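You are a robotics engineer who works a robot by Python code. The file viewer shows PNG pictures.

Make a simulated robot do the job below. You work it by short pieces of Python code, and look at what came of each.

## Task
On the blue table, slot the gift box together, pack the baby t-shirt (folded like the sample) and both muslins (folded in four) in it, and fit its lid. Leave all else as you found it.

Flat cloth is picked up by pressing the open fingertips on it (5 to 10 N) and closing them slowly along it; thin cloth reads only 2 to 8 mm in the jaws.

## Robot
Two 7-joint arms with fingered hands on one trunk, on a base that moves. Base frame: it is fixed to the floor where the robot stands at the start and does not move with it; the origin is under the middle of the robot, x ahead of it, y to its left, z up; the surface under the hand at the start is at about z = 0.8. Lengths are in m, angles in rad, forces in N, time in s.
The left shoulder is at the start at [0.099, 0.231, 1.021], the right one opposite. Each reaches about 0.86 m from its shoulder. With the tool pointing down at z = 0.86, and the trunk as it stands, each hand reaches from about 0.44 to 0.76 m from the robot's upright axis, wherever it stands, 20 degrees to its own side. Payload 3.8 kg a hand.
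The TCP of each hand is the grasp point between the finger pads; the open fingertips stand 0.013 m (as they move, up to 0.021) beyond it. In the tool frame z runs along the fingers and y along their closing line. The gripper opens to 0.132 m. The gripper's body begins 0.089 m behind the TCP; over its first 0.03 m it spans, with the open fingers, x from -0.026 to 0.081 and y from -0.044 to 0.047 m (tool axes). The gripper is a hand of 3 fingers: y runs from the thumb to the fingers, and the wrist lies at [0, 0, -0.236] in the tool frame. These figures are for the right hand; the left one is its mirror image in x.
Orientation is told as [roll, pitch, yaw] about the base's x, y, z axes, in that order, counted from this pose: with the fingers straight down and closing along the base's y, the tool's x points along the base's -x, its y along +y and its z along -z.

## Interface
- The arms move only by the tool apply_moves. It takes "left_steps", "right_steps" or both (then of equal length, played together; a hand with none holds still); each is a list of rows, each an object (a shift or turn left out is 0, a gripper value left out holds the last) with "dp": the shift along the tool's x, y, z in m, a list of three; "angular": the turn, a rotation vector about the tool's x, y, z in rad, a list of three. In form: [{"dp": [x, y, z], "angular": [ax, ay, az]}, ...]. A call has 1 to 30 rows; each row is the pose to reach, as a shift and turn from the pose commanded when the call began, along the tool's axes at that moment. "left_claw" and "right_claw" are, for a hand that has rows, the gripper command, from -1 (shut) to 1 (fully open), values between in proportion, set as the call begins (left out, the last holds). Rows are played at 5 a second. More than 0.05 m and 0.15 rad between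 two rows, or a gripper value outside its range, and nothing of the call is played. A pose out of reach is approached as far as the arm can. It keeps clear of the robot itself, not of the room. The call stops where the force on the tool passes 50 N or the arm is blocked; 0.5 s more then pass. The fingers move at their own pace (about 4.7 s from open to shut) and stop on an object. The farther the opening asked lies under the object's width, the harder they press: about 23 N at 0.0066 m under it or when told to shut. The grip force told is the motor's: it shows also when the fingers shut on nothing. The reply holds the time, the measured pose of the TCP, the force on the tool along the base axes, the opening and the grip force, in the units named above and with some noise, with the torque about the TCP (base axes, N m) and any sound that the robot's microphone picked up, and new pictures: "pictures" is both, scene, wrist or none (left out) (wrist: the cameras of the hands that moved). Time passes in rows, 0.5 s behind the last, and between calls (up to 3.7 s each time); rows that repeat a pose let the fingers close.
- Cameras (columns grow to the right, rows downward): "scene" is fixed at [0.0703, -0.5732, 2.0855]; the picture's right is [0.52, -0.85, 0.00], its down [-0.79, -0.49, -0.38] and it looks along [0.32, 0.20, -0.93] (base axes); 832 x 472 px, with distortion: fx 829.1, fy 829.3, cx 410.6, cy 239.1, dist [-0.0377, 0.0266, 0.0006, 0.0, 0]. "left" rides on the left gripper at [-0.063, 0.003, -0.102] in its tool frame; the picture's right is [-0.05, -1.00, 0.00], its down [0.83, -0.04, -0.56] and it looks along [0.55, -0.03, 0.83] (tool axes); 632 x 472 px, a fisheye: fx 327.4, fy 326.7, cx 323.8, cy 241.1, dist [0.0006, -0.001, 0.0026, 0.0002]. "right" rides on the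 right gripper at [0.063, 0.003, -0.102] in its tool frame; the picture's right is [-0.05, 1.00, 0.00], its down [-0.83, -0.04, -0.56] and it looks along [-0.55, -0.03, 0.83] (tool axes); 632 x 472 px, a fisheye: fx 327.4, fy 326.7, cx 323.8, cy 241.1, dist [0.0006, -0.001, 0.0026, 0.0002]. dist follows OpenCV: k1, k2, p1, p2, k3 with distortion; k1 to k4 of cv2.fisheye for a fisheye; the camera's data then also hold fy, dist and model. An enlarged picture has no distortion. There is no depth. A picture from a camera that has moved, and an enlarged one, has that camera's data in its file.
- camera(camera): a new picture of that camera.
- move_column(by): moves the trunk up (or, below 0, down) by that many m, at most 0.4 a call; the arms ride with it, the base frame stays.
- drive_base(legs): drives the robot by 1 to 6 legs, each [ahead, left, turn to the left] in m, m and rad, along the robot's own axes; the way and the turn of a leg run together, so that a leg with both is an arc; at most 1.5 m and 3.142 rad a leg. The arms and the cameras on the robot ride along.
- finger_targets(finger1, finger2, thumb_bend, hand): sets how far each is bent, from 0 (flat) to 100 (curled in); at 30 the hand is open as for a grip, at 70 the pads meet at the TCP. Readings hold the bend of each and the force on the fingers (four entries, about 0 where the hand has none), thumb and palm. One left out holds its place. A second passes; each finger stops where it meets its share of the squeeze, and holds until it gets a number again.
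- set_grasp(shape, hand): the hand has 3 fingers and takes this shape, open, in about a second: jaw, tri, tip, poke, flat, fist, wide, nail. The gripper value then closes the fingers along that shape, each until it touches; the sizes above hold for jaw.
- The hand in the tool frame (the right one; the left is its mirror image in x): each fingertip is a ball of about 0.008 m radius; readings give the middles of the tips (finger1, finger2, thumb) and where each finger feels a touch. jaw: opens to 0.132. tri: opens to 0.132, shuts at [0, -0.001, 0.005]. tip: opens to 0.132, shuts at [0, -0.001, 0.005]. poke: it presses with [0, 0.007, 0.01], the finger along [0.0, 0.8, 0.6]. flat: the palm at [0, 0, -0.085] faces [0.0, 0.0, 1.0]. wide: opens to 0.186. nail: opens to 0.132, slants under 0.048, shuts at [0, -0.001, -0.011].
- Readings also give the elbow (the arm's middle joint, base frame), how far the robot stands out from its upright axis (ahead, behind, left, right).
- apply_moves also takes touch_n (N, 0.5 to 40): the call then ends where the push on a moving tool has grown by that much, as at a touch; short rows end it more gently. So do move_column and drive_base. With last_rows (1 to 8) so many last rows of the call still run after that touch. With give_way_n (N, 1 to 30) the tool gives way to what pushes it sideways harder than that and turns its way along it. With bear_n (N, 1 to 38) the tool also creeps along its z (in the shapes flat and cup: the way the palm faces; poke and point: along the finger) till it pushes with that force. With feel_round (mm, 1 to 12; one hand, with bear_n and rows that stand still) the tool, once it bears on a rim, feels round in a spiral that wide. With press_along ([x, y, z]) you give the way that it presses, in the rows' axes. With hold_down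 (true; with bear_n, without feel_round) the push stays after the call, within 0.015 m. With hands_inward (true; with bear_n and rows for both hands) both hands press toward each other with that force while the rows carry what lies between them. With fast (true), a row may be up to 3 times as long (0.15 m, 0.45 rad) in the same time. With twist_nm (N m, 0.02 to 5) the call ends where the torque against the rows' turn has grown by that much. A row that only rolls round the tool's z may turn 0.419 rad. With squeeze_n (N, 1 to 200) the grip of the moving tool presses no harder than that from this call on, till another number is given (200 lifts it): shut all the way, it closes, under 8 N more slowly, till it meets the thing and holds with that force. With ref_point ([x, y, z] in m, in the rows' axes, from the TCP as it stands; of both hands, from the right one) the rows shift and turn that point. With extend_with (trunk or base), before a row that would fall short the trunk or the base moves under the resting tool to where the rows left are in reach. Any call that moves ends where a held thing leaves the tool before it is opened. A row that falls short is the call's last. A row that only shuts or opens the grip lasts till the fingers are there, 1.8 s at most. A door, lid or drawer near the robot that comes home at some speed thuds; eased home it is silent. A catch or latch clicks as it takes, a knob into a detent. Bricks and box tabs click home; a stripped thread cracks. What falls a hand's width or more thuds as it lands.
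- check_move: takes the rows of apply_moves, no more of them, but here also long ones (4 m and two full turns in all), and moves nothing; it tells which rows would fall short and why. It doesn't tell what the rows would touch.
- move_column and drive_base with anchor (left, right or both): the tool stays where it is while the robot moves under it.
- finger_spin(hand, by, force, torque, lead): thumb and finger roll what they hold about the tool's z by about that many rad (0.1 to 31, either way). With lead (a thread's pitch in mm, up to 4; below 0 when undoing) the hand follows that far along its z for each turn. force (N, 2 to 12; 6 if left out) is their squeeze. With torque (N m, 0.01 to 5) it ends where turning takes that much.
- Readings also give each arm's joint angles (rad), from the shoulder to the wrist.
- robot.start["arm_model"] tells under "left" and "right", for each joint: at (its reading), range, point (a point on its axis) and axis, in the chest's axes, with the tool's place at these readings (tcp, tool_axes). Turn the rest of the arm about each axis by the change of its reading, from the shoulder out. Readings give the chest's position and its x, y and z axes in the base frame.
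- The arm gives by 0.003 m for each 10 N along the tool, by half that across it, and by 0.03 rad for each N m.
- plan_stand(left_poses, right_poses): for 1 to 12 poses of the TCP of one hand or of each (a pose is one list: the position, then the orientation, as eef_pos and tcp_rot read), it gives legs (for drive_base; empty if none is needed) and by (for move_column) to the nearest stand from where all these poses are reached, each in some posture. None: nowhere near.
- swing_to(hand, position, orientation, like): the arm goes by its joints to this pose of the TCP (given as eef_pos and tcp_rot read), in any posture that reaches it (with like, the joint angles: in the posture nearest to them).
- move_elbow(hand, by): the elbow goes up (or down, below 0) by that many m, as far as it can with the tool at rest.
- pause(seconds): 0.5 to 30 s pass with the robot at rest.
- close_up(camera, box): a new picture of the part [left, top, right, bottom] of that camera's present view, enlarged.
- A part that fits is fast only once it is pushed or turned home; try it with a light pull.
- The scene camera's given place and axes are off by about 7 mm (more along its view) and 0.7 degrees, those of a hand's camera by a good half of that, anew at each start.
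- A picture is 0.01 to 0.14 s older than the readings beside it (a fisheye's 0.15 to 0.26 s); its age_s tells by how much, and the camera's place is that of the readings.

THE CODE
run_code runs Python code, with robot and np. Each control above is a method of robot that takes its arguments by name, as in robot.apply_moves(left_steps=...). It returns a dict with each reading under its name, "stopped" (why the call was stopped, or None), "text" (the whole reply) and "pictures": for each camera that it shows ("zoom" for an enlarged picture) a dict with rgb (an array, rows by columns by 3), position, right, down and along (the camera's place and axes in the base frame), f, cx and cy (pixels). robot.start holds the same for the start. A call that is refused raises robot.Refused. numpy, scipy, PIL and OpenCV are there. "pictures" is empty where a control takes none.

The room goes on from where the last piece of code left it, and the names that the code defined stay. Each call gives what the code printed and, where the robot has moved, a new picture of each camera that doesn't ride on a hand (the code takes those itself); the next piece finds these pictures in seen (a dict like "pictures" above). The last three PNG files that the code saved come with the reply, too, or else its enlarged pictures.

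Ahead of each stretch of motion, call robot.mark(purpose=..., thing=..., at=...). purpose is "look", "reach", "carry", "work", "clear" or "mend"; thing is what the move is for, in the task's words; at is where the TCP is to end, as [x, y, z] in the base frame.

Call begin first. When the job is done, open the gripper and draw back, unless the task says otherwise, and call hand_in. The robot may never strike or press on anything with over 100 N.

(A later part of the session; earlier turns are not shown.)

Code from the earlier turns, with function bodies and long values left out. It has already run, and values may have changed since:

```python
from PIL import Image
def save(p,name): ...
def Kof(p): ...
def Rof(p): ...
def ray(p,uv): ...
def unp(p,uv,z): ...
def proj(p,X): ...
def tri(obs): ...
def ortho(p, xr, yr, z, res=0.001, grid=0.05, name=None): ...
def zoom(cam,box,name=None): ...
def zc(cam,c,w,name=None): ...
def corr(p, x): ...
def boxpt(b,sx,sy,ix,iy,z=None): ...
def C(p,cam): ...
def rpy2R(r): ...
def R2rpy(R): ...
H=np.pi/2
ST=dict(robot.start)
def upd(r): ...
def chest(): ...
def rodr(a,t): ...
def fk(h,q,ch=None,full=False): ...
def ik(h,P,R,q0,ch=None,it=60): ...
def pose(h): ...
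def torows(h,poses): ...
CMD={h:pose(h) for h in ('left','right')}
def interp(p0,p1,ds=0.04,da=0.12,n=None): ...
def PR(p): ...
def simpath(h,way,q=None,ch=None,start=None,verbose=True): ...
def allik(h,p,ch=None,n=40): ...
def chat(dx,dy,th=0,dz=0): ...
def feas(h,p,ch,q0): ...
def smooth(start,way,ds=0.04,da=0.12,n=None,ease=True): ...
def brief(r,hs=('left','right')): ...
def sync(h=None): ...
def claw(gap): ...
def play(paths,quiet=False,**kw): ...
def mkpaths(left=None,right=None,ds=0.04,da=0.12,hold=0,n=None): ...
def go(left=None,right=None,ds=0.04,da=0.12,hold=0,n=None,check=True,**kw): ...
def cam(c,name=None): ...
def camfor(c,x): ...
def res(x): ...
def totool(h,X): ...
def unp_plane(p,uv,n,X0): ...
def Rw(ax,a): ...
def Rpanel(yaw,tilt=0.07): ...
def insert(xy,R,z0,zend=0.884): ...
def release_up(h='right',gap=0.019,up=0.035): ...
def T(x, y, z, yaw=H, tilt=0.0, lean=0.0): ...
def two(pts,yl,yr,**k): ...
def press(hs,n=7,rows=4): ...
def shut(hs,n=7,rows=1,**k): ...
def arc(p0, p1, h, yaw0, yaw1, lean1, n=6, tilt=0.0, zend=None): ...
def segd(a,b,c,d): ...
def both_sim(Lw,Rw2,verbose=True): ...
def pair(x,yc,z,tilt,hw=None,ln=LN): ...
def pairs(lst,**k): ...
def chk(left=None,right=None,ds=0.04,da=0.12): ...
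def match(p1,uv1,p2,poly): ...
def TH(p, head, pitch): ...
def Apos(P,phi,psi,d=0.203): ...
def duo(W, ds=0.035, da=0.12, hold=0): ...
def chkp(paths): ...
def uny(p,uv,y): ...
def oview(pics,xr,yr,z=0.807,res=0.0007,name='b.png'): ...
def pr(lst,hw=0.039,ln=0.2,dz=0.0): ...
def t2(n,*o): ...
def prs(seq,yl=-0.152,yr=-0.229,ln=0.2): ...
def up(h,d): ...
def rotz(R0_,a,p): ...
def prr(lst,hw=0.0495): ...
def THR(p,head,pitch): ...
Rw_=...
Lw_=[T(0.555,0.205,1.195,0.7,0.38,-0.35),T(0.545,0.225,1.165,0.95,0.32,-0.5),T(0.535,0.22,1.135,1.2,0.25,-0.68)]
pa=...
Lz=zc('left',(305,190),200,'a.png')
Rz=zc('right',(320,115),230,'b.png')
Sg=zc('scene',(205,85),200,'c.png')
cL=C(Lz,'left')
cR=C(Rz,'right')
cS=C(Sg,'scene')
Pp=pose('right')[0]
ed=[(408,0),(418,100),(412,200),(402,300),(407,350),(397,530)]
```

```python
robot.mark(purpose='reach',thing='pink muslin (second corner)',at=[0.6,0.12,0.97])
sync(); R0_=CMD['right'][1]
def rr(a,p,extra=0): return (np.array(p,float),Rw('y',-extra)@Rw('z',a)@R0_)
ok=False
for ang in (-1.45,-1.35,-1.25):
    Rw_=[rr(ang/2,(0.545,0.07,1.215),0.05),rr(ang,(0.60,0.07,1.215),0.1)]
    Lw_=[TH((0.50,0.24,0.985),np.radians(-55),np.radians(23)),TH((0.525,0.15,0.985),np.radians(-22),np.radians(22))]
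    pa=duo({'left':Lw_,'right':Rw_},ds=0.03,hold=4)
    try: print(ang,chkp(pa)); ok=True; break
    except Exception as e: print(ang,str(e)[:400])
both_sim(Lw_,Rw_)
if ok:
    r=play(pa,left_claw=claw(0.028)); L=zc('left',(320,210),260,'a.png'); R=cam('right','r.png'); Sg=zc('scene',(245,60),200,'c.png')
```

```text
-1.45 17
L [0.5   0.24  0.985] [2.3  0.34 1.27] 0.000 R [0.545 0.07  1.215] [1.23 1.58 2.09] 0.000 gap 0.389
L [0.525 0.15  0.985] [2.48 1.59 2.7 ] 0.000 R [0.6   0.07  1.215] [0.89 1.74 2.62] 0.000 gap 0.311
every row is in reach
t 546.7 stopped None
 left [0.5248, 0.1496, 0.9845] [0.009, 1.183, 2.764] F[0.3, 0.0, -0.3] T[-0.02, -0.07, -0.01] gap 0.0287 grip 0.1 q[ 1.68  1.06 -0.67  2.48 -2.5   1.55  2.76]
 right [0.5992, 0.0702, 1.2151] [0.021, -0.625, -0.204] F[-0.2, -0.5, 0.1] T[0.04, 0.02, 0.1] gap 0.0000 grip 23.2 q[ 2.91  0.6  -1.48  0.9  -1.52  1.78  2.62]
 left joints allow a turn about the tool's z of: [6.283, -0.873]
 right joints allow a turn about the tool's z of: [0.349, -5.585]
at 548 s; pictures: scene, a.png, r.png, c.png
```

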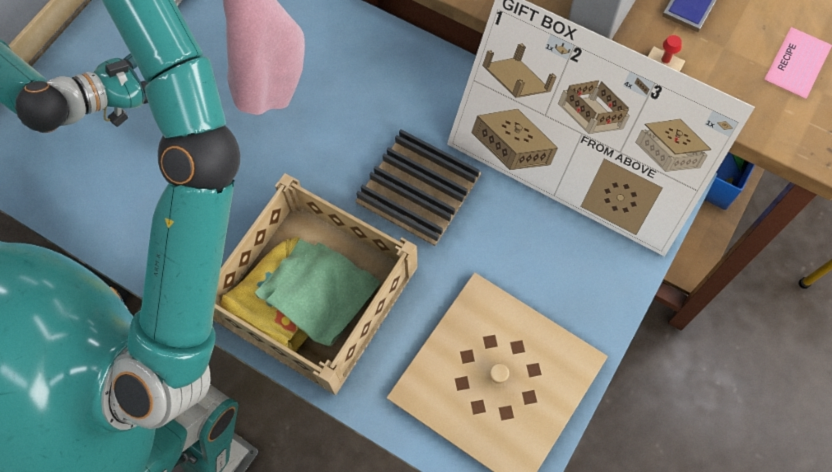

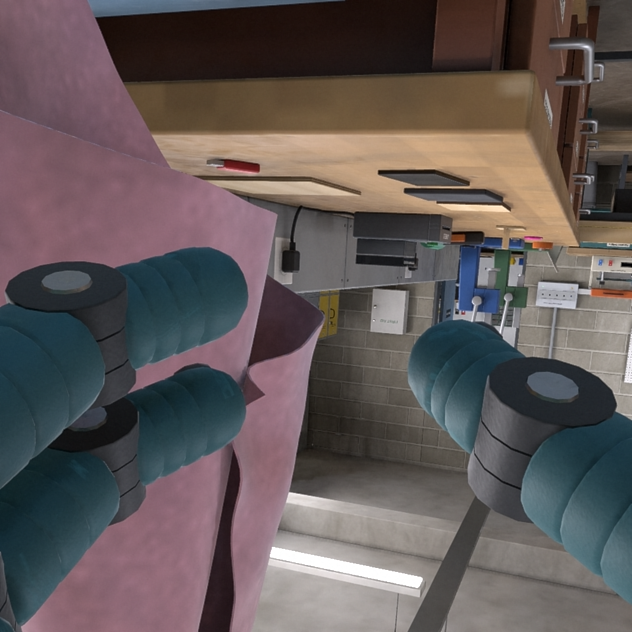

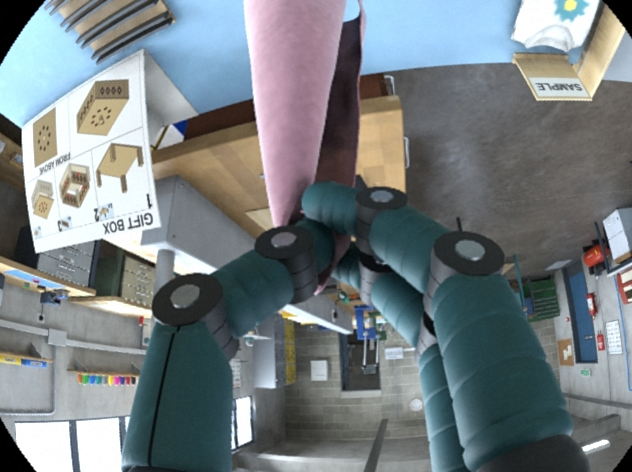

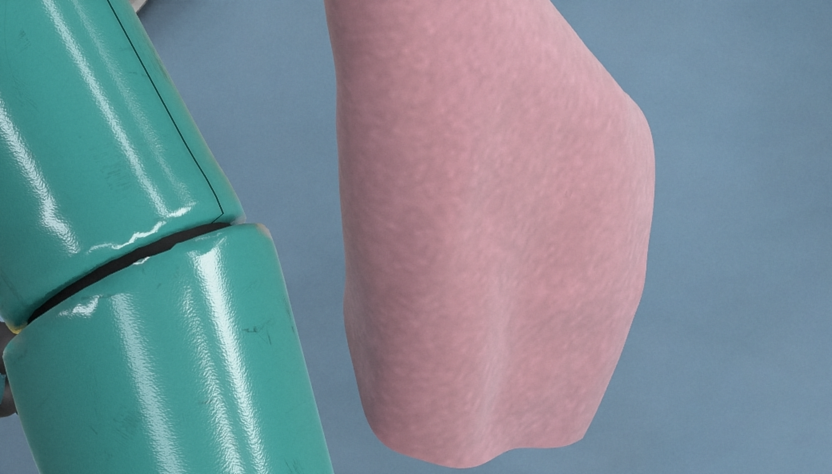

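```python
P1=Pp; P2=pose('right')[0]; Rm=Rw('z',-1.45)
def moved(p):
    q=dict(p); q['position']=P2+Rm@(np.array(p['position'])-P1)
    for k in ('right','down','along'): q[k]=Rm@np.array(p[k])
    return q
mS,mL,mR=moved(cS),moved(cL),moved(cR); cLn=C(L,'left')
M1=t2('M1',(mS,(395,365)),(cLn,(263,394))); t2('M1b',(mS,(410,337)),(cLn,(248,370)))
M2=t2('M2',(mL,(329,261)),(cLn,(277,212))); print(np.linalg.norm(M1-P2),np.linalg.norm(M2-P2))
t2('M1 fold',(mS,(303,300)),(cLn,(322,320)))
for uv in [(200,178),(100,142),(5,112)]: print('M2 edge',uv,match(cLn,uv,mL,[(329,261),(255,273),(183,265)])[:2])
for uv in [(238,470),(233,540),(232,620)]: print('M1 edge',uv,match(cLn,uv,mS,[(410,337),(385,305),(372,262),(338,195),(305,120)])[:2])
L2=zc('left',(290,260),110,'b.png')
```

```text
M1 [0.585 0.109 1.005] [0.0008 0.0008]
M1b [0.593 0.097 1.001] [0.0016 0.0016]
M2 [0.675 0.068 0.953] [0.0016 0.0016]
0.21401894818370287 0.2724833231060088
M1 fold [0.642 0.104 0.989] [0.0017 0.0017]
M2 edge (200, 178) (array([0.5601, 0.1015, 0.9513]), 1.263241088567703e-05)
M2 edge (100, 142) (array([0.524 , 0.102 , 0.9491]), 9.941528720439443e-05)
M2 edge (5, 112) (array([0.5025, 0.1012, 0.9481]), 7.041789975322139e-05)
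M1 edge (238, 470) (array([0.6009, 0.0929, 1.0337]), 4.429944870448444e-06)
M1 edge (233, 540) (array([0.5911, 0.0971, 1.0522]), 1.4312830171269223e-06)
M1 edge (232, 620) (array([0.622 , 0.0818, 1.0975]), 1.8903827684014992e-06)
at 550 s; pictures: b.png
```

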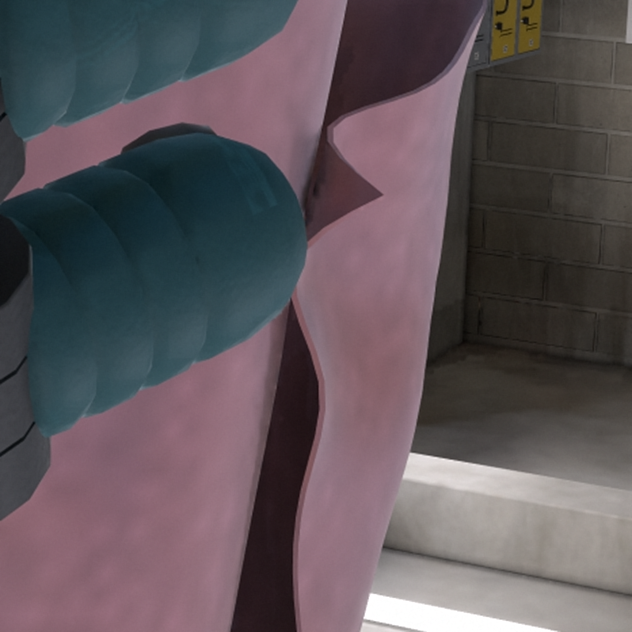

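```python
pl=cam('left'); prr_=cam('right'); ps=cam('scene')
Image.fromarray(np.hstack([pl['rgb'],prr_['rgb']])).save('a.png')
Image.fromarray(ps['rgb']).save('b.png')
print(pose('left')[0],ST['left_tcp_rot'],pose('right')[0],ST['right_tcp_rot'])
print(np.round(pose('left')[1],2)); print(np.round(pose('right')[1],2))
print({k:v for k,v in ST.items() if 'open' in k or 'grip' in k or 'joint' in k or 'tip' in k})
for nm,X in dict(M1=(0.585,0.109,1.005),kink=(0.593,0.097,1.001),fold=(0.642,0.104,0.989),tgt=(0.607,0.10,1.017),RT=(0.599,0.07,1.215)).items():
    print(nm,proj(C(pl,'left'),X),proj(C(ps,'scene'),X))
z=zc('left',(330,230),260,'c.png')
```

```text
[0.5248 0.1496 0.9845] [0.009, 1.183, 2.764] [0.5992 0.0702 1.2151] [0.021, -0.625, -0.204]
[[ 0.35 -0.38  0.86]
 [-0.14 -0.93 -0.35]
 [ 0.93  0.   -0.38]]
[[-0.79  0.19  0.58]
 [ 0.16  0.98 -0.1 ]
 [-0.59  0.02 -0.81]]
{'left_grip_force': 0.1, 'left_fingertips': [[-0.0122, 0.0219, 0.0049], [0.0118, 0.0218, 0.005], [0.0003, -0.0235, 0.0033]], 'left_joint angles': [1.677, 1.065, -0.672, 2.485, -2.503, 1.553, 2.758], 'right_grip_force': 23.2, 'right_fingertips': [[0.012, -0.0015, 0.0043], [-0.0112, 0.0012, 0.0048], [-0.0006, -0.0017, 0.0031]], 'right_joint angles': [2.908, 0.604, -1.477, 0.895, -1.522, 1.775, 2.623], "left joints allow a turn about the tool's z of": [6.283, -0.873], "right joints allow a turn about the tool's z of": [0.349, -5.585]}
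M1 [[296.2761 240.4692]] [[225.3303  38.9595]]
kink [[284.8197 229.8414]] [[234.8561  39.932 ]]
fold [[323.9262 206.5113]] [[250.3544  20.9473]]
tgt [[297.5474 250.9493]] [[236.2647  26.7781]]
RT [[260.2513 450.5017]] [[219.5737 -49.214 ]]
at 550 s; pictures: a.png, b.png, c.png
```

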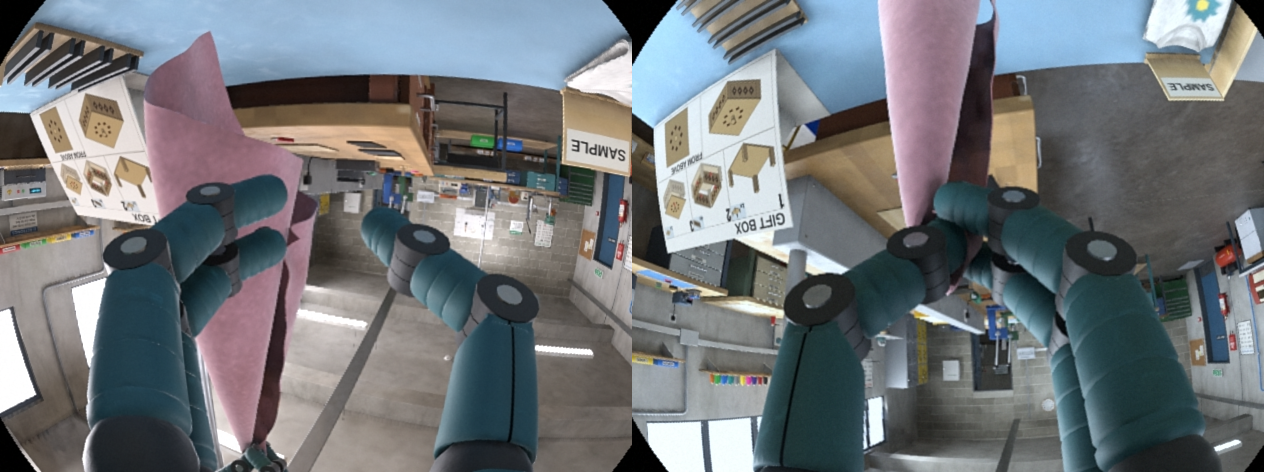

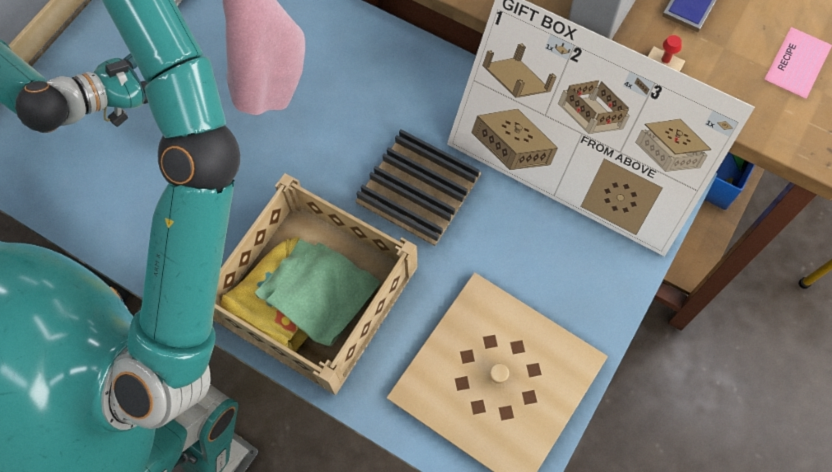

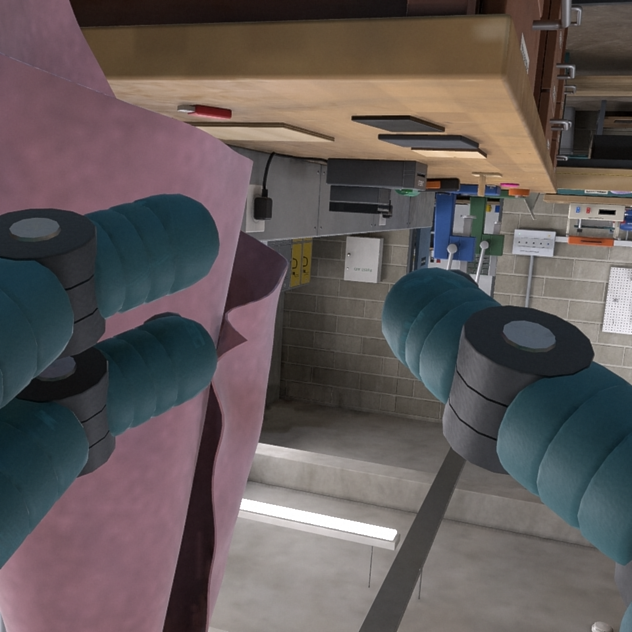

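```python
z1=zc('left',(260,240),440); z2=zc('left',(290,210),170); z3=zc('right',(330,100),240)
a=np.rot90(z1['rgb'],2); b=np.rot90(z2['rgb'],2)
print(a.shape,b.shape)
Image.fromarray(np.hstack([a,b])).save('a.png')
Image.fromarray(z3['rgb']).save('b.png')
z4=zc('scene',(260,60),160,'c.png')
```

```text
(632, 632, 3) (632, 632, 3)
at 550 s; pictures: a.png, b.png, c.png
```

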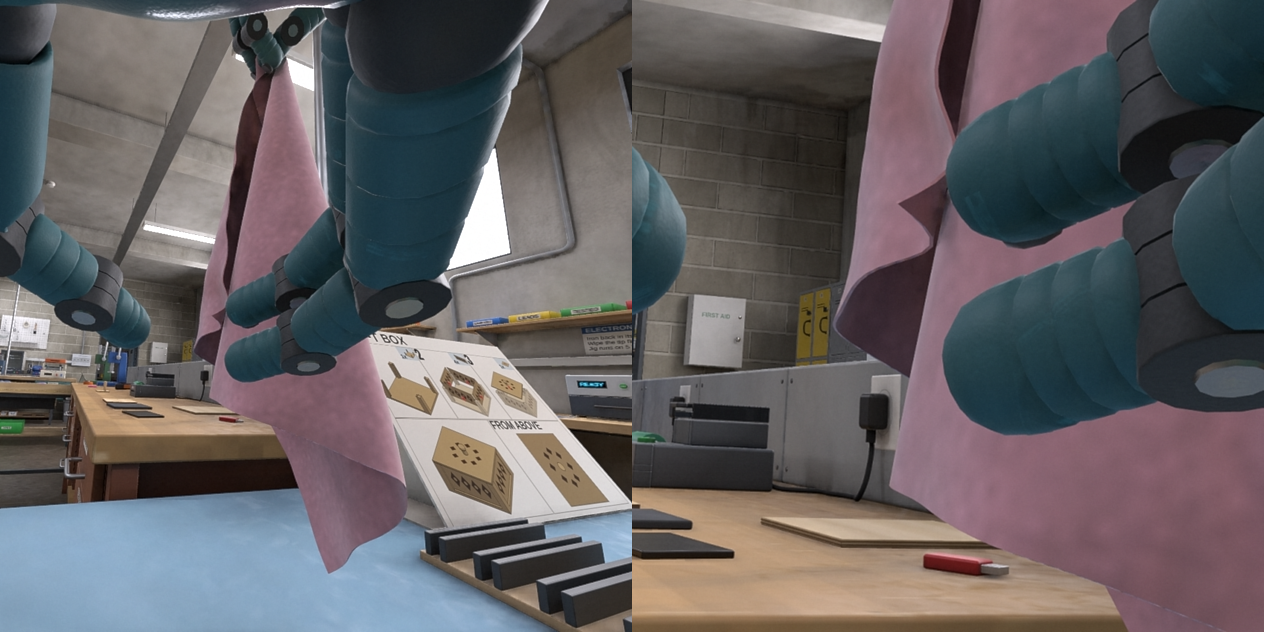

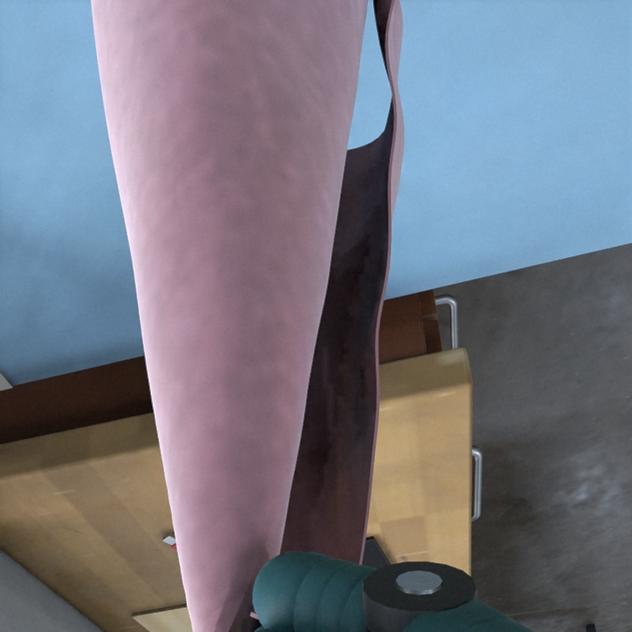

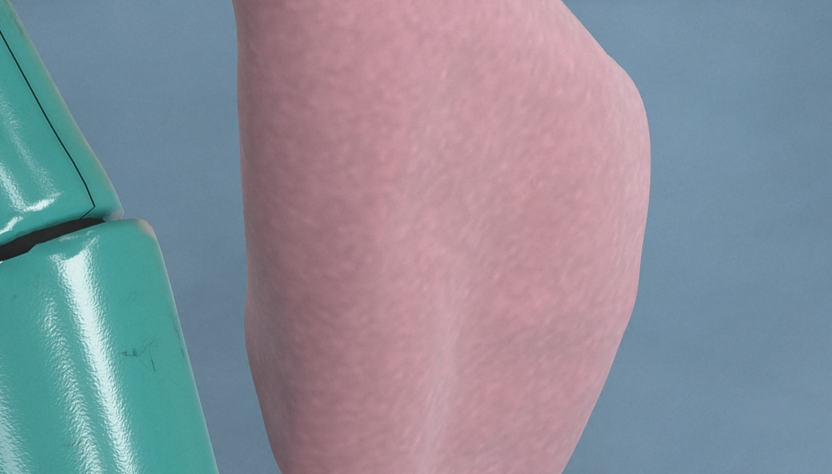

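```python
robot.mark(purpose="reach",thing="pink muslin",at=[0.607,0.102,1.017])
hd=np.radians(-25); pt=np.radians(20)
Pp=np.array([0.607,0.103,1.018]); Rl=TH(Pp,hd,pt)[1]
pre=Pp-0.04*Rl[:,2]
print(pre)
paths=duo({'left':[TH(pre,hd,pt)]},ds=0.02,hold=3); chkp(paths); r=play(paths)
pl2=cam('left'); pr2=cam('right')
z1=zc('left',(320,240),260); z3=zc('right',(330,80),200)
Image.fromarray(np.hstack([np.rot90(pl2['rgb'],2),pr2['rgb']])).save('a.png')
Image.fromarray(np.hstack([np.rot90(z1['rgb'],2),z3['rgb']])).save('b.png')
print(ST['left_joint angles'])
```

```text
[0.5729 0.1189 1.0317]
t 551.5 stopped None
 left [0.5727, 0.1186, 1.0309] [-0.005, 1.215, 2.704] F[0.3, -0.1, -0.4] T[-0.03, -0.1, 0.01] gap 0.0287 grip 0.1 q[ 1.8   0.99 -0.68  2.26 -2.46  1.44  2.63]
 left joints allow a turn about the tool's z of: [6.283, -1.047]
[1.799, 0.993, -0.684, 2.262, -2.456, 1.445, 2.634]
at 552 s; pictures: scene, a.png, b.png
```

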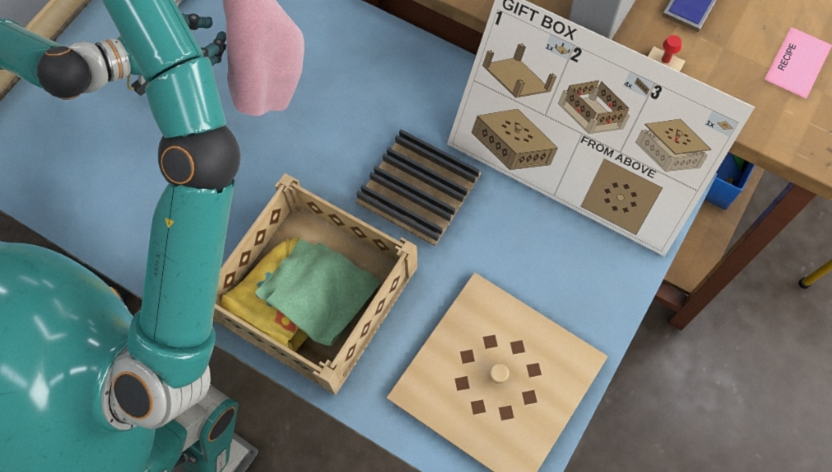

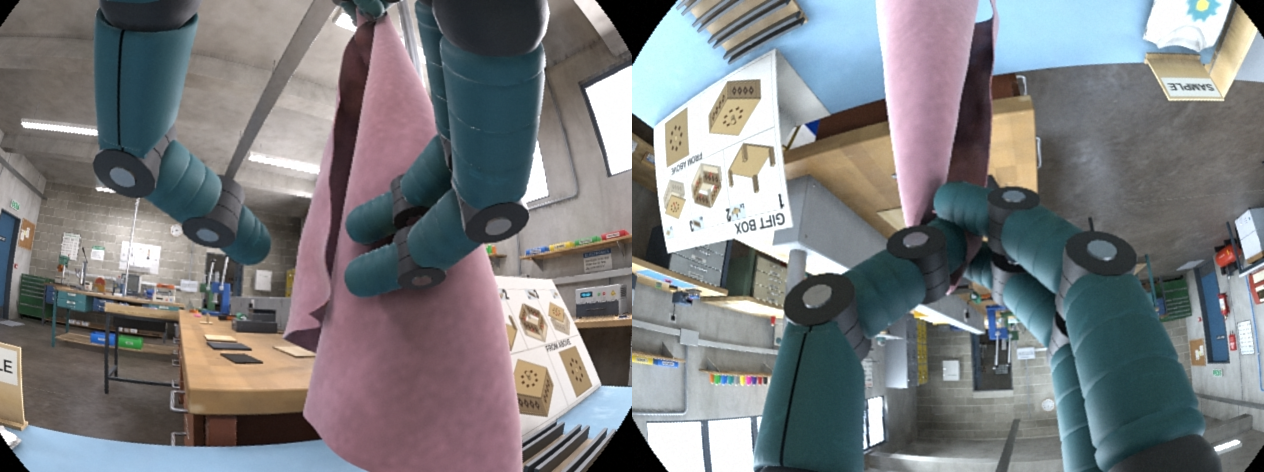

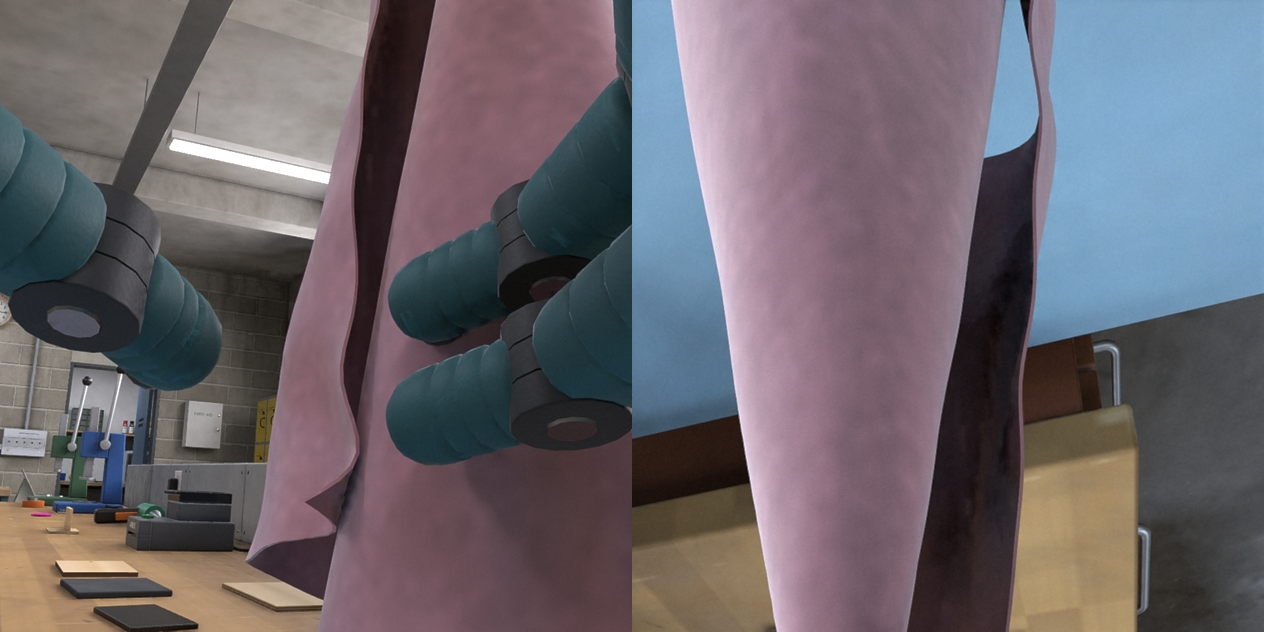

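```python
A=C(z2,'left'); B=C(z1,'left')
def r180(u,v): return (631-u,631-v)
tip=t2('tip',(A,r180(266,203)),(B,r180(305,499)))
kink=t2('kink',(A,r180(303,250)),(B,r180(336,533)))
fold=t2('fold',(A,r180(201,325)),(B,r180(247,560)))
M2=t2('M2',(A,r180(258,484)),(C(pl2,'left'),(631-304,471-413)))
polyA=[r180(*p) for p in [(318,0),(310,30),(305,70),(310,105),(321,135),(318,160),(312,178),(266,203)]]
for uv in [(357,455),(341,380),(356,270),(356,180),(363,70)]:
    X,e,_=match(B,r180(*uv),A,polyA); print(uv,np.round(X,3),round(e,4))
P,R=pose('left')
for t in ST['left_fingertips']: print(np.round(P+R@np.array(t),3))
for X in (tip,kink,fold,M2): print('tool',np.round(R.T@(X-P),3))
```

```text
tip [0.594 0.107 1.006] [0.0007 0.0007]
kink [0.6   0.097 0.999] [0.0003 0.0003]
fold [0.651 0.097 0.989] [0.0001 0.0001]
M2 [0.601 0.103 0.957] [0.0007 0.0007]
(357, 455) [0.573 0.107 1.014] 0.0007
(341, 380) [0.536 0.128 1.02 ] 0.0
(356, 270) [0.085 0.354 0.881] 0.0
(356, 180) [0.175 0.307 0.867] 0.0
(363, 70) [0.397 0.197 0.963] 0.0
[0.564 0.099 1.018]
[0.572 0.095 1.04 ]
[0.585 0.139 1.03 ]
tool [-0.015  0.002  0.031]
tool [-0.018  0.008  0.043]
tool [-0.012 -0.013  0.09 ]
tool [-0.058  0.003  0.057]
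at 552 s; pictures: none, as the robot has not moved
```

```python
Rr=C(z3,'right')
e1R=[(1010-632,631),(1018-632,450),(1025-632,350),(1033-632,280),(1034-632,190),(1039-632,120),(1038-632,70),(1030-632,35),(1026-632,0)]
e2R=[(908-632,631),(925-632,520),(945-632,400),(963-632,300),(980-632,170),(995-632,50),(1003-632,0)]
print('edge1')
for uv in [(357,455),(341,380),(356,270),(356,180),(363,70),(375,5)]:
    X,e,q=match(B,r180(*uv),Rr,e1R); print(uv,np.round(X,3),round(e,4),np.round(q))
print('edge2')
for uv in [(336,533),(352,455),(367,380),(388,270),(403,180),(422,70),(435,5)]:
    X,e,q=match(B,r180(*uv),Rr,e2R); print(uv,np.round(X,3),round(e,4),np.round(q))
print(proj(Rr,[tip,kink,fold,M2]))
print(unp(Rr,[(1040-632,120),(985-632,157)],0.99))
```

```text
edge1
(357, 455) [0.608 0.094 1.017] 0.0055 [394.   0.]
(341, 380) [0.603 0.097 1.031] 0.0017 [394.   0.]
(356, 270) [0.594 0.098 1.053] 0.0001 [394.   0.]
(356, 180) [0.594 0.098 1.073] 0.0 [405.  65.]
(363, 70) [0.602 0.093 1.105] 0.0 [402. 224.]
(375, 5) [0.6   0.092 1.122] 0.0 [401. 277.]
edge2
(336, 533) [0.617 0.091 0.999] 0.0028 [371.   0.]
(352, 455) [0.609 0.091 1.016] 0.0023 [371.   0.]
(367, 380) [0.602 0.092 1.031] 0.0019 [371.   0.]
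(388, 270) [0.592 0.092 1.053] 0.0011 [371.   0.]
(403, 180) [0.584 0.093 1.07 ] 0.0003 [371.   0.]
(422, 70) [0.583 0.089 1.096] 0.0 [358.  87.]
(435, 5) [0.581 0.087 1.111] 0.0 [352. 137.]
[[ 416.7244 -137.0202]
 [ 371.9353  -97.5252]
 [ 394.6294  112.6681]
 [ 382.6787 -191.8982]]
[[0.6529 0.1003 0.99  ]
 [0.6585 0.0829 0.99  ]]
at 552 s; pictures: none, as the robot has not moved
```

```python
Pp=np.array([0.617,0.101,1.020])
paths=duo({'left':[TH((0.590,0.1145,1.030),hd,pt),TH(Pp,hd,pt)]},ds=0.012,hold=3); chkp(paths); r=play(paths)
pl3=cam('left'); pr3=cam('right')
z1b=zc('left',(320,240),260); z3b=zc('right',(330,80),200)
Image.fromarray(np.hstack([np.rot90(pl3['rgb'],2),pr3['rgb']])).save('a.png')
Image.fromarray(np.hstack([np.rot90(z1b['rgb'],2),z3b['rgb']])).save('b.png')
```

```text
t 553.2 stopped None
 left [0.6171, 0.1008, 1.0191] [-0.005, 1.215, 2.705] F[0.2, -0.3, -0.2] T[-0.01, -0.07, 0.04] gap 0.0287 grip 0.1 q[ 1.79  0.92 -0.73  2.1  -2.52  1.35  2.56]
 left joints allow a turn about the tool's z of: [6.283, -1.047]
at 554 s; pictures: scene, a.png, b.png
```

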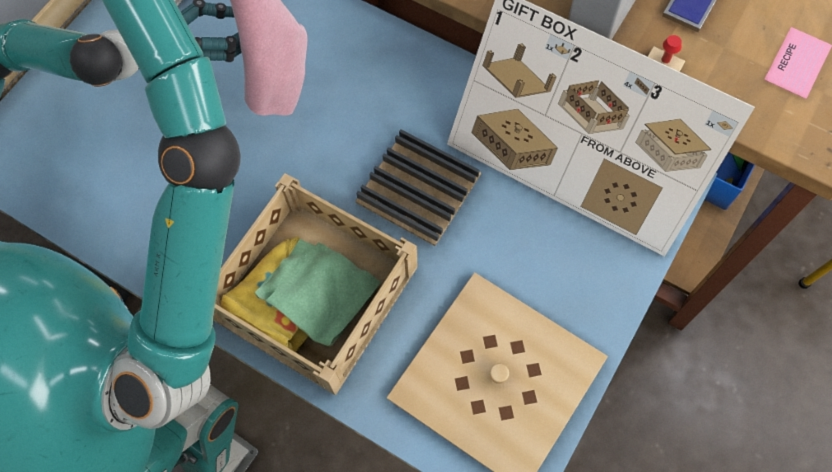

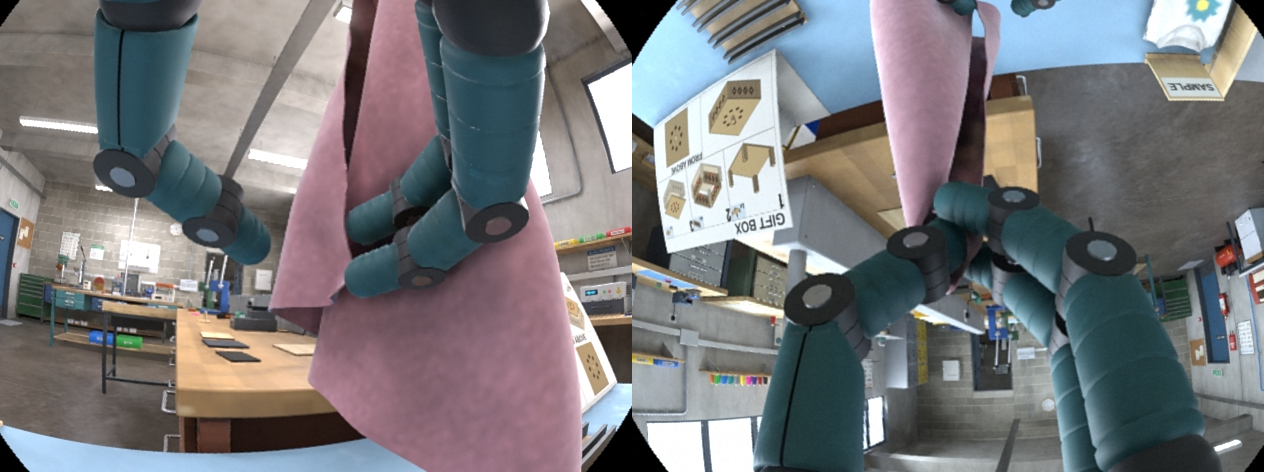

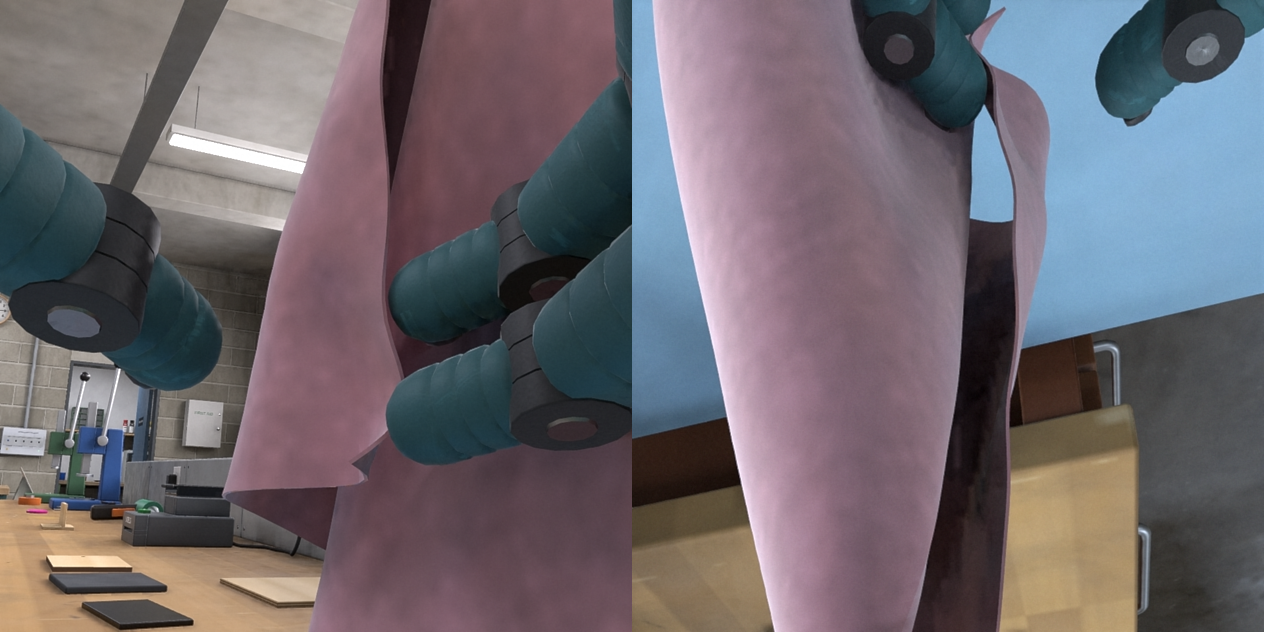

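```python
B=C(z1b,'left'); Rr=C(z3b,'right')
P,R=pose('left')
def tl(X): return np.round(R.T@(X-P),3)
tip=t2('tip',(B,r180(352,464)),(Rr,(371,8))); print(tl(tip))
e1R=[(339,40),(352,62),(362,95),(372,135),(381,185),(383,250),(384,330),(381,400),(376,470),(372,560),(368,631)]
for uv in [(402,372),(388,320),(385,250),(389,190),(383,110),(387,10)]:
    X,e,q=match(B,r180(*uv),Rr,e1R); print(uv,np.round(X,3),round(e,4),np.round(q),tl(X))
ft=[P+R@np.array(t) for t in ST['left_fingertips']]
print(proj(Rr,ft)); print([r180(*u) for u in proj(B,ft)])
z5=zc('right',(345,25),90); z6=zc('left',(290,200),110)
Image.fromarray(np.hstack([np.rot90(z6['rgb'],2),z5['rgb']])).save('b.png')
```

```text
tip [0.618 0.092 1.001] [0.002 0.002]
[-0.015  0.008  0.01 ]
(402, 372) [0.615 0.084 1.017] 0.0013 [339.  40.] [-0.     0.017  0.005]
(388, 320) [0.613 0.086 1.025] 0.0 [344.  49.] [0.007 0.015 0.001]
(385, 250) [0.612 0.088 1.037] 0.0 [354.  70.] [ 0.017  0.014 -0.005]
(389, 190) [0.61  0.088 1.047] 0.0 [360.  87.] [ 0.026  0.014 -0.011]
(383, 110) [0.61  0.09  1.062] 0.0 [371. 131.] [ 0.04   0.013 -0.016]
(387, 10) [0.609 0.09  1.081] 0.0 [380. 180.] [ 0.057  0.013 -0.024]
[[314.9393 -16.9207]
 [312.7697  81.1968]
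 [490.8606  66.5829]]
[(np.float64(428.26371803155826), np.float64(434.28630131756654)), (np.float64(423.0341152719676), np.float64(310.5648647470596)), (np.float64(159.28895608402553), np.float64(348.1049819665754))]
at 554 s; pictures: b.png
```

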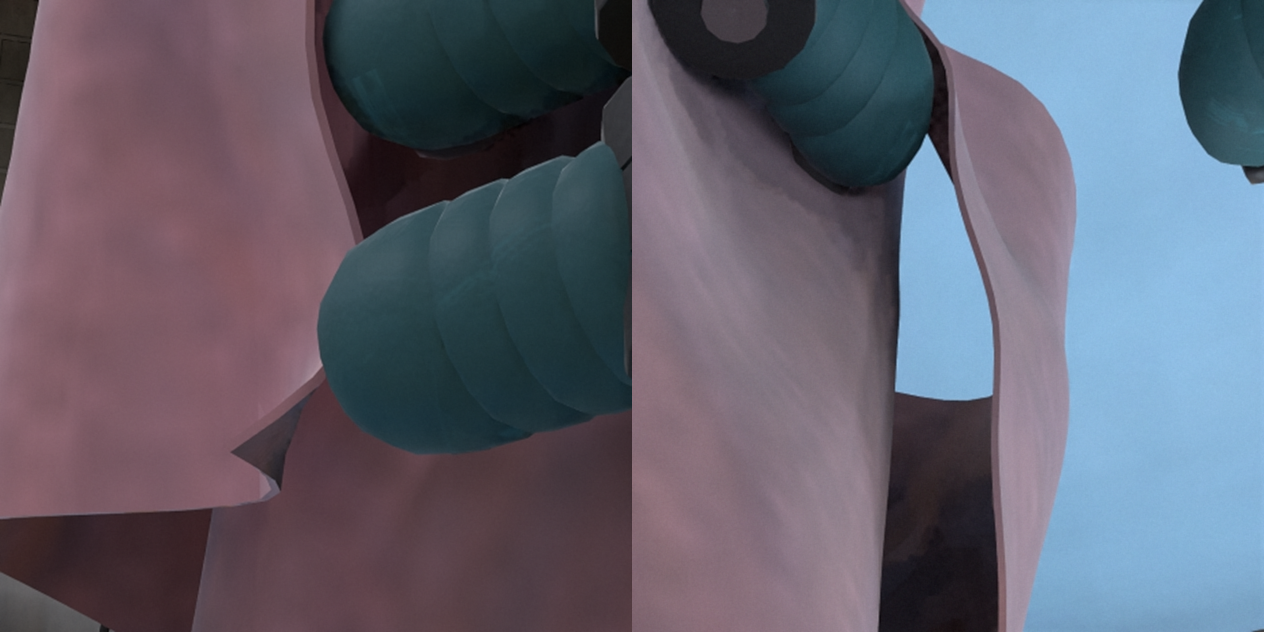

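```python
robot.mark(purpose="reach",thing="pink muslin",at=[0.637,0.110,1.04])
pt2=np.radians(12)
paths=duo({'left':[TH((0.620,0.102,1.040),hd,np.radians(14)),TH((0.637,0.110,1.041),hd,pt2)]},ds=0.008,hold=3); chkp(paths); r=play(paths)
def look2():
    global pl3,pr3,z1b,z3b
    pl3=cam('left'); pr3=cam('right')
    z1b=zc('left',(320,240),260); z3b=zc('right',(340,70),200)
    Image.fromarray(np.hstack([np.rot90(pl3['rgb'],2),pr3['rgb']])).save('a.png')
    Image.fromarray(np.hstack([np.rot90(z1b['rgb'],2),z3b['rgb']])).save('b.png')
look2()
```

```text
t 556.0 stopped None
 left [0.6376, 0.1102, 1.0401] [0.004, 1.354, 2.709] F[0.3, -0.2, -0.4] T[-0.03, -0.11, 0.02] gap 0.0287 grip 0.1 q[ 1.75  0.95 -0.71  2.08 -2.64  1.21  2.57]
 left joints allow a turn about the tool's z of: [6.283, -1.047]
at 557 s; pictures: scene, a.png, b.png
```

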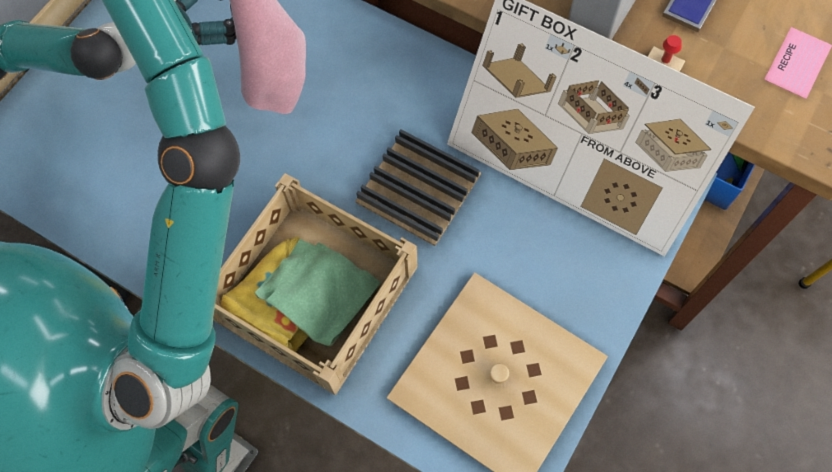

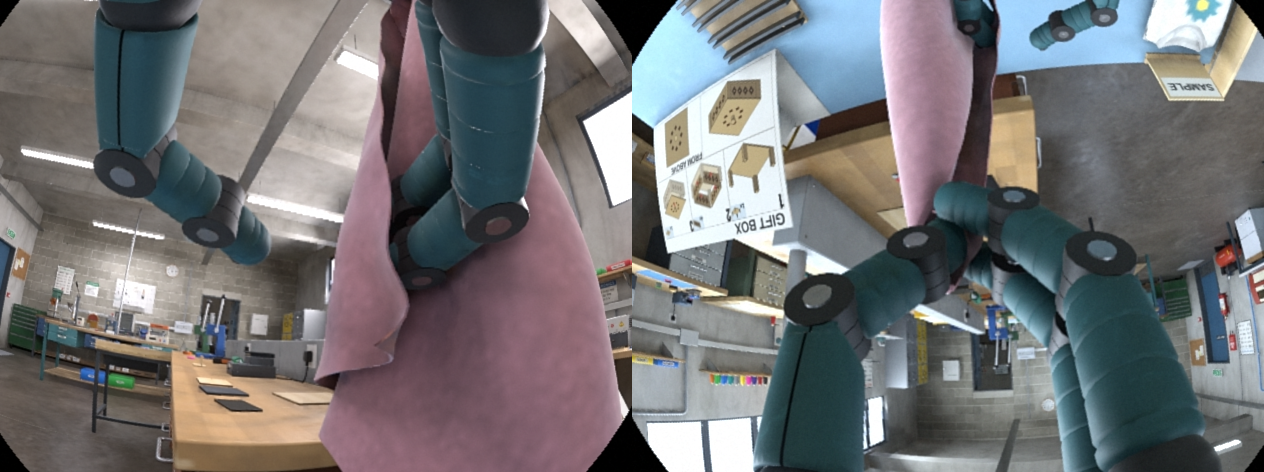

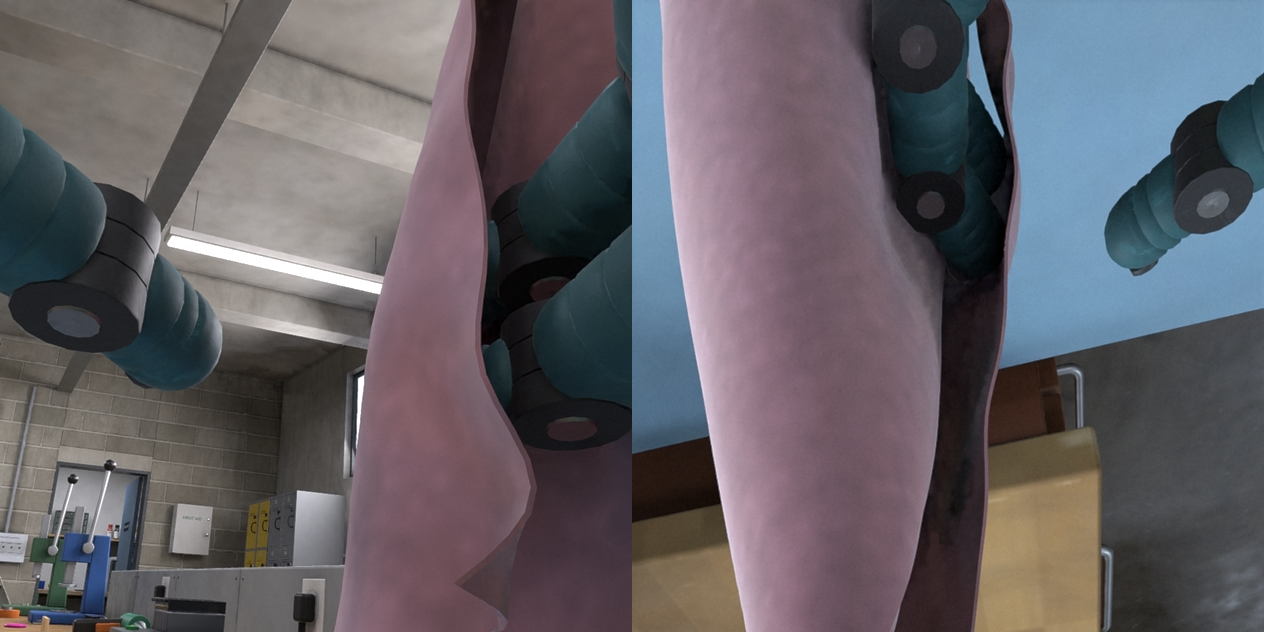

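```python
B=C(z1b,'left'); Rr=C(z3b,'right'); P,R=pose('left')
e1R=[(368,0),(376,15),(380,50),(375,90),(381,130),(388,170),(385,220),(376,260),(372,320),(362,390),(354,450),(353,520),(346,600)]
for uv in [(533,485),(505,420),(478,350),(487,240),(470,110),(472,10)]:
    X,e,q=match(B,r180(*uv),Rr,e1R); print(uv,np.round(X,3),round(e,4),np.round(q),tl(X))
# corner tip and bottom edge from the left camera, assuming they lie near the plane of the panel
Pl=C(pl3,'left')
for nm,uv in dict(tip=(374,346),kink=(393,362),fold=(315,380)).items():
    for y in (0.095,0.10,0.105):
        X=uny(Pl,(631-uv[0],471-uv[1]),y)[0]; print(nm,np.round(X,3),tl(X))
Image.fromarray(cam('scene')['rgb'][:160,150:350]).resize((800,640)).save('c.png')
```

```text
(533, 485) [0.603 0.098 1.017] 0.0049 [368.   0.] [-0.028  0.026 -0.021]
(505, 420) [0.602 0.099 1.023] 0.0024 [368.   0.] [-0.022  0.025 -0.024]
(478, 350) [0.6   0.101 1.031] 0.0 [369.   3.] [-0.015  0.024 -0.027]
(487, 240) [0.597 0.102 1.044] 0.0 [376.  19.] [-0.003  0.025 -0.033]
(470, 110) [0.603 0.1   1.068] 0.0 [380. 122.] [ 0.021  0.024 -0.032]
(472, 10) [0.602 0.1   1.085] 0.0 [388. 170.] [ 0.038  0.025 -0.037]
tip [0.613 0.095 1.004] [-0.039  0.024 -0.007]
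tip [0.606 0.1   1.004] [-0.041  0.022 -0.016]
tip [0.599 0.105 1.004] [-0.043  0.021 -0.024]
kink [0.604 0.095 0.999] [-0.045  0.028 -0.015]
kink [0.598 0.1   1.   ] [-0.046  0.026 -0.022]
kink [0.592 0.105 1.   ] [-0.048  0.024 -0.03 ]
fold [0.652 0.095 0.99 ] [-0.045  0.007  0.03 ]
fold [0.642 0.1   0.991] [-0.046  0.007  0.019]
fold [0.632 0.105 0.992] [-0.048  0.007  0.007]
at 557 s; pictures: c.png
```

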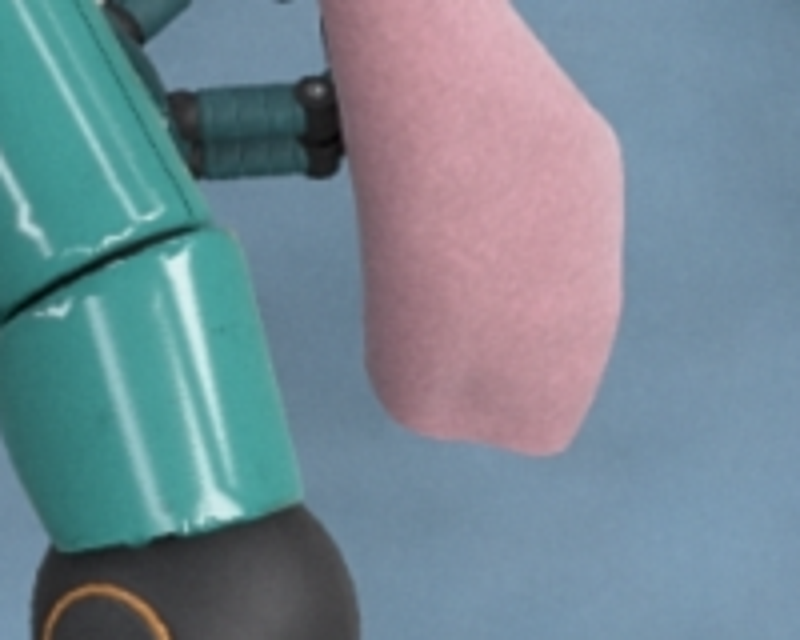

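```python
robot.mark(purpose="reach",thing="pink muslin",at=[0.617,0.100,1.016])
pt2=np.radians(15)
paths=duo({'left':[TH((0.632,0.111,1.027),hd,np.radians(14)),TH((0.624,0.110,1.016),hd,pt2)]},ds=0.008); chkp(paths); r=play(paths)
paths=duo({'left':[TH((0.618,0.101,1.016),hd,pt2)]},ds=0.003,hold=3); r=play(paths,left_claw=-1)
look2(); print(ST['left_fingertips'])
```

```text
t 558.1 stopped None
 left [0.6241, 0.1099, 1.015] [0.002, 1.302, 2.705] F[0.3, -0.5, 0.0] T[0.02, -0.04, 0.07] gap 0.0287 grip 0.1 q[ 1.72  0.95 -0.72  2.13 -2.63  1.25  2.58]
 left joints allow a turn about the tool's z of: [6.283, -1.047]
t 560.2 stopped None
 left [0.6183, 0.1006, 1.015] [0.002, 1.302, 2.703] F[0.5, 0.0, -0.1] T[-0.02, -0.06, -0.02] gap 0.0000 grip 22.7 q[ 1.73  0.93 -0.74  2.14 -2.65  1.28  2.6 ]
 left joints allow a turn about the tool's z of: [6.283, -1.047]
[[-0.0117, 0.0064, 0.0061], [0.0122, 0.005, 0.0064], [-0.0002, -0.0068, 0.0051]]
at 561 s; pictures: scene, a.png, b.png
```

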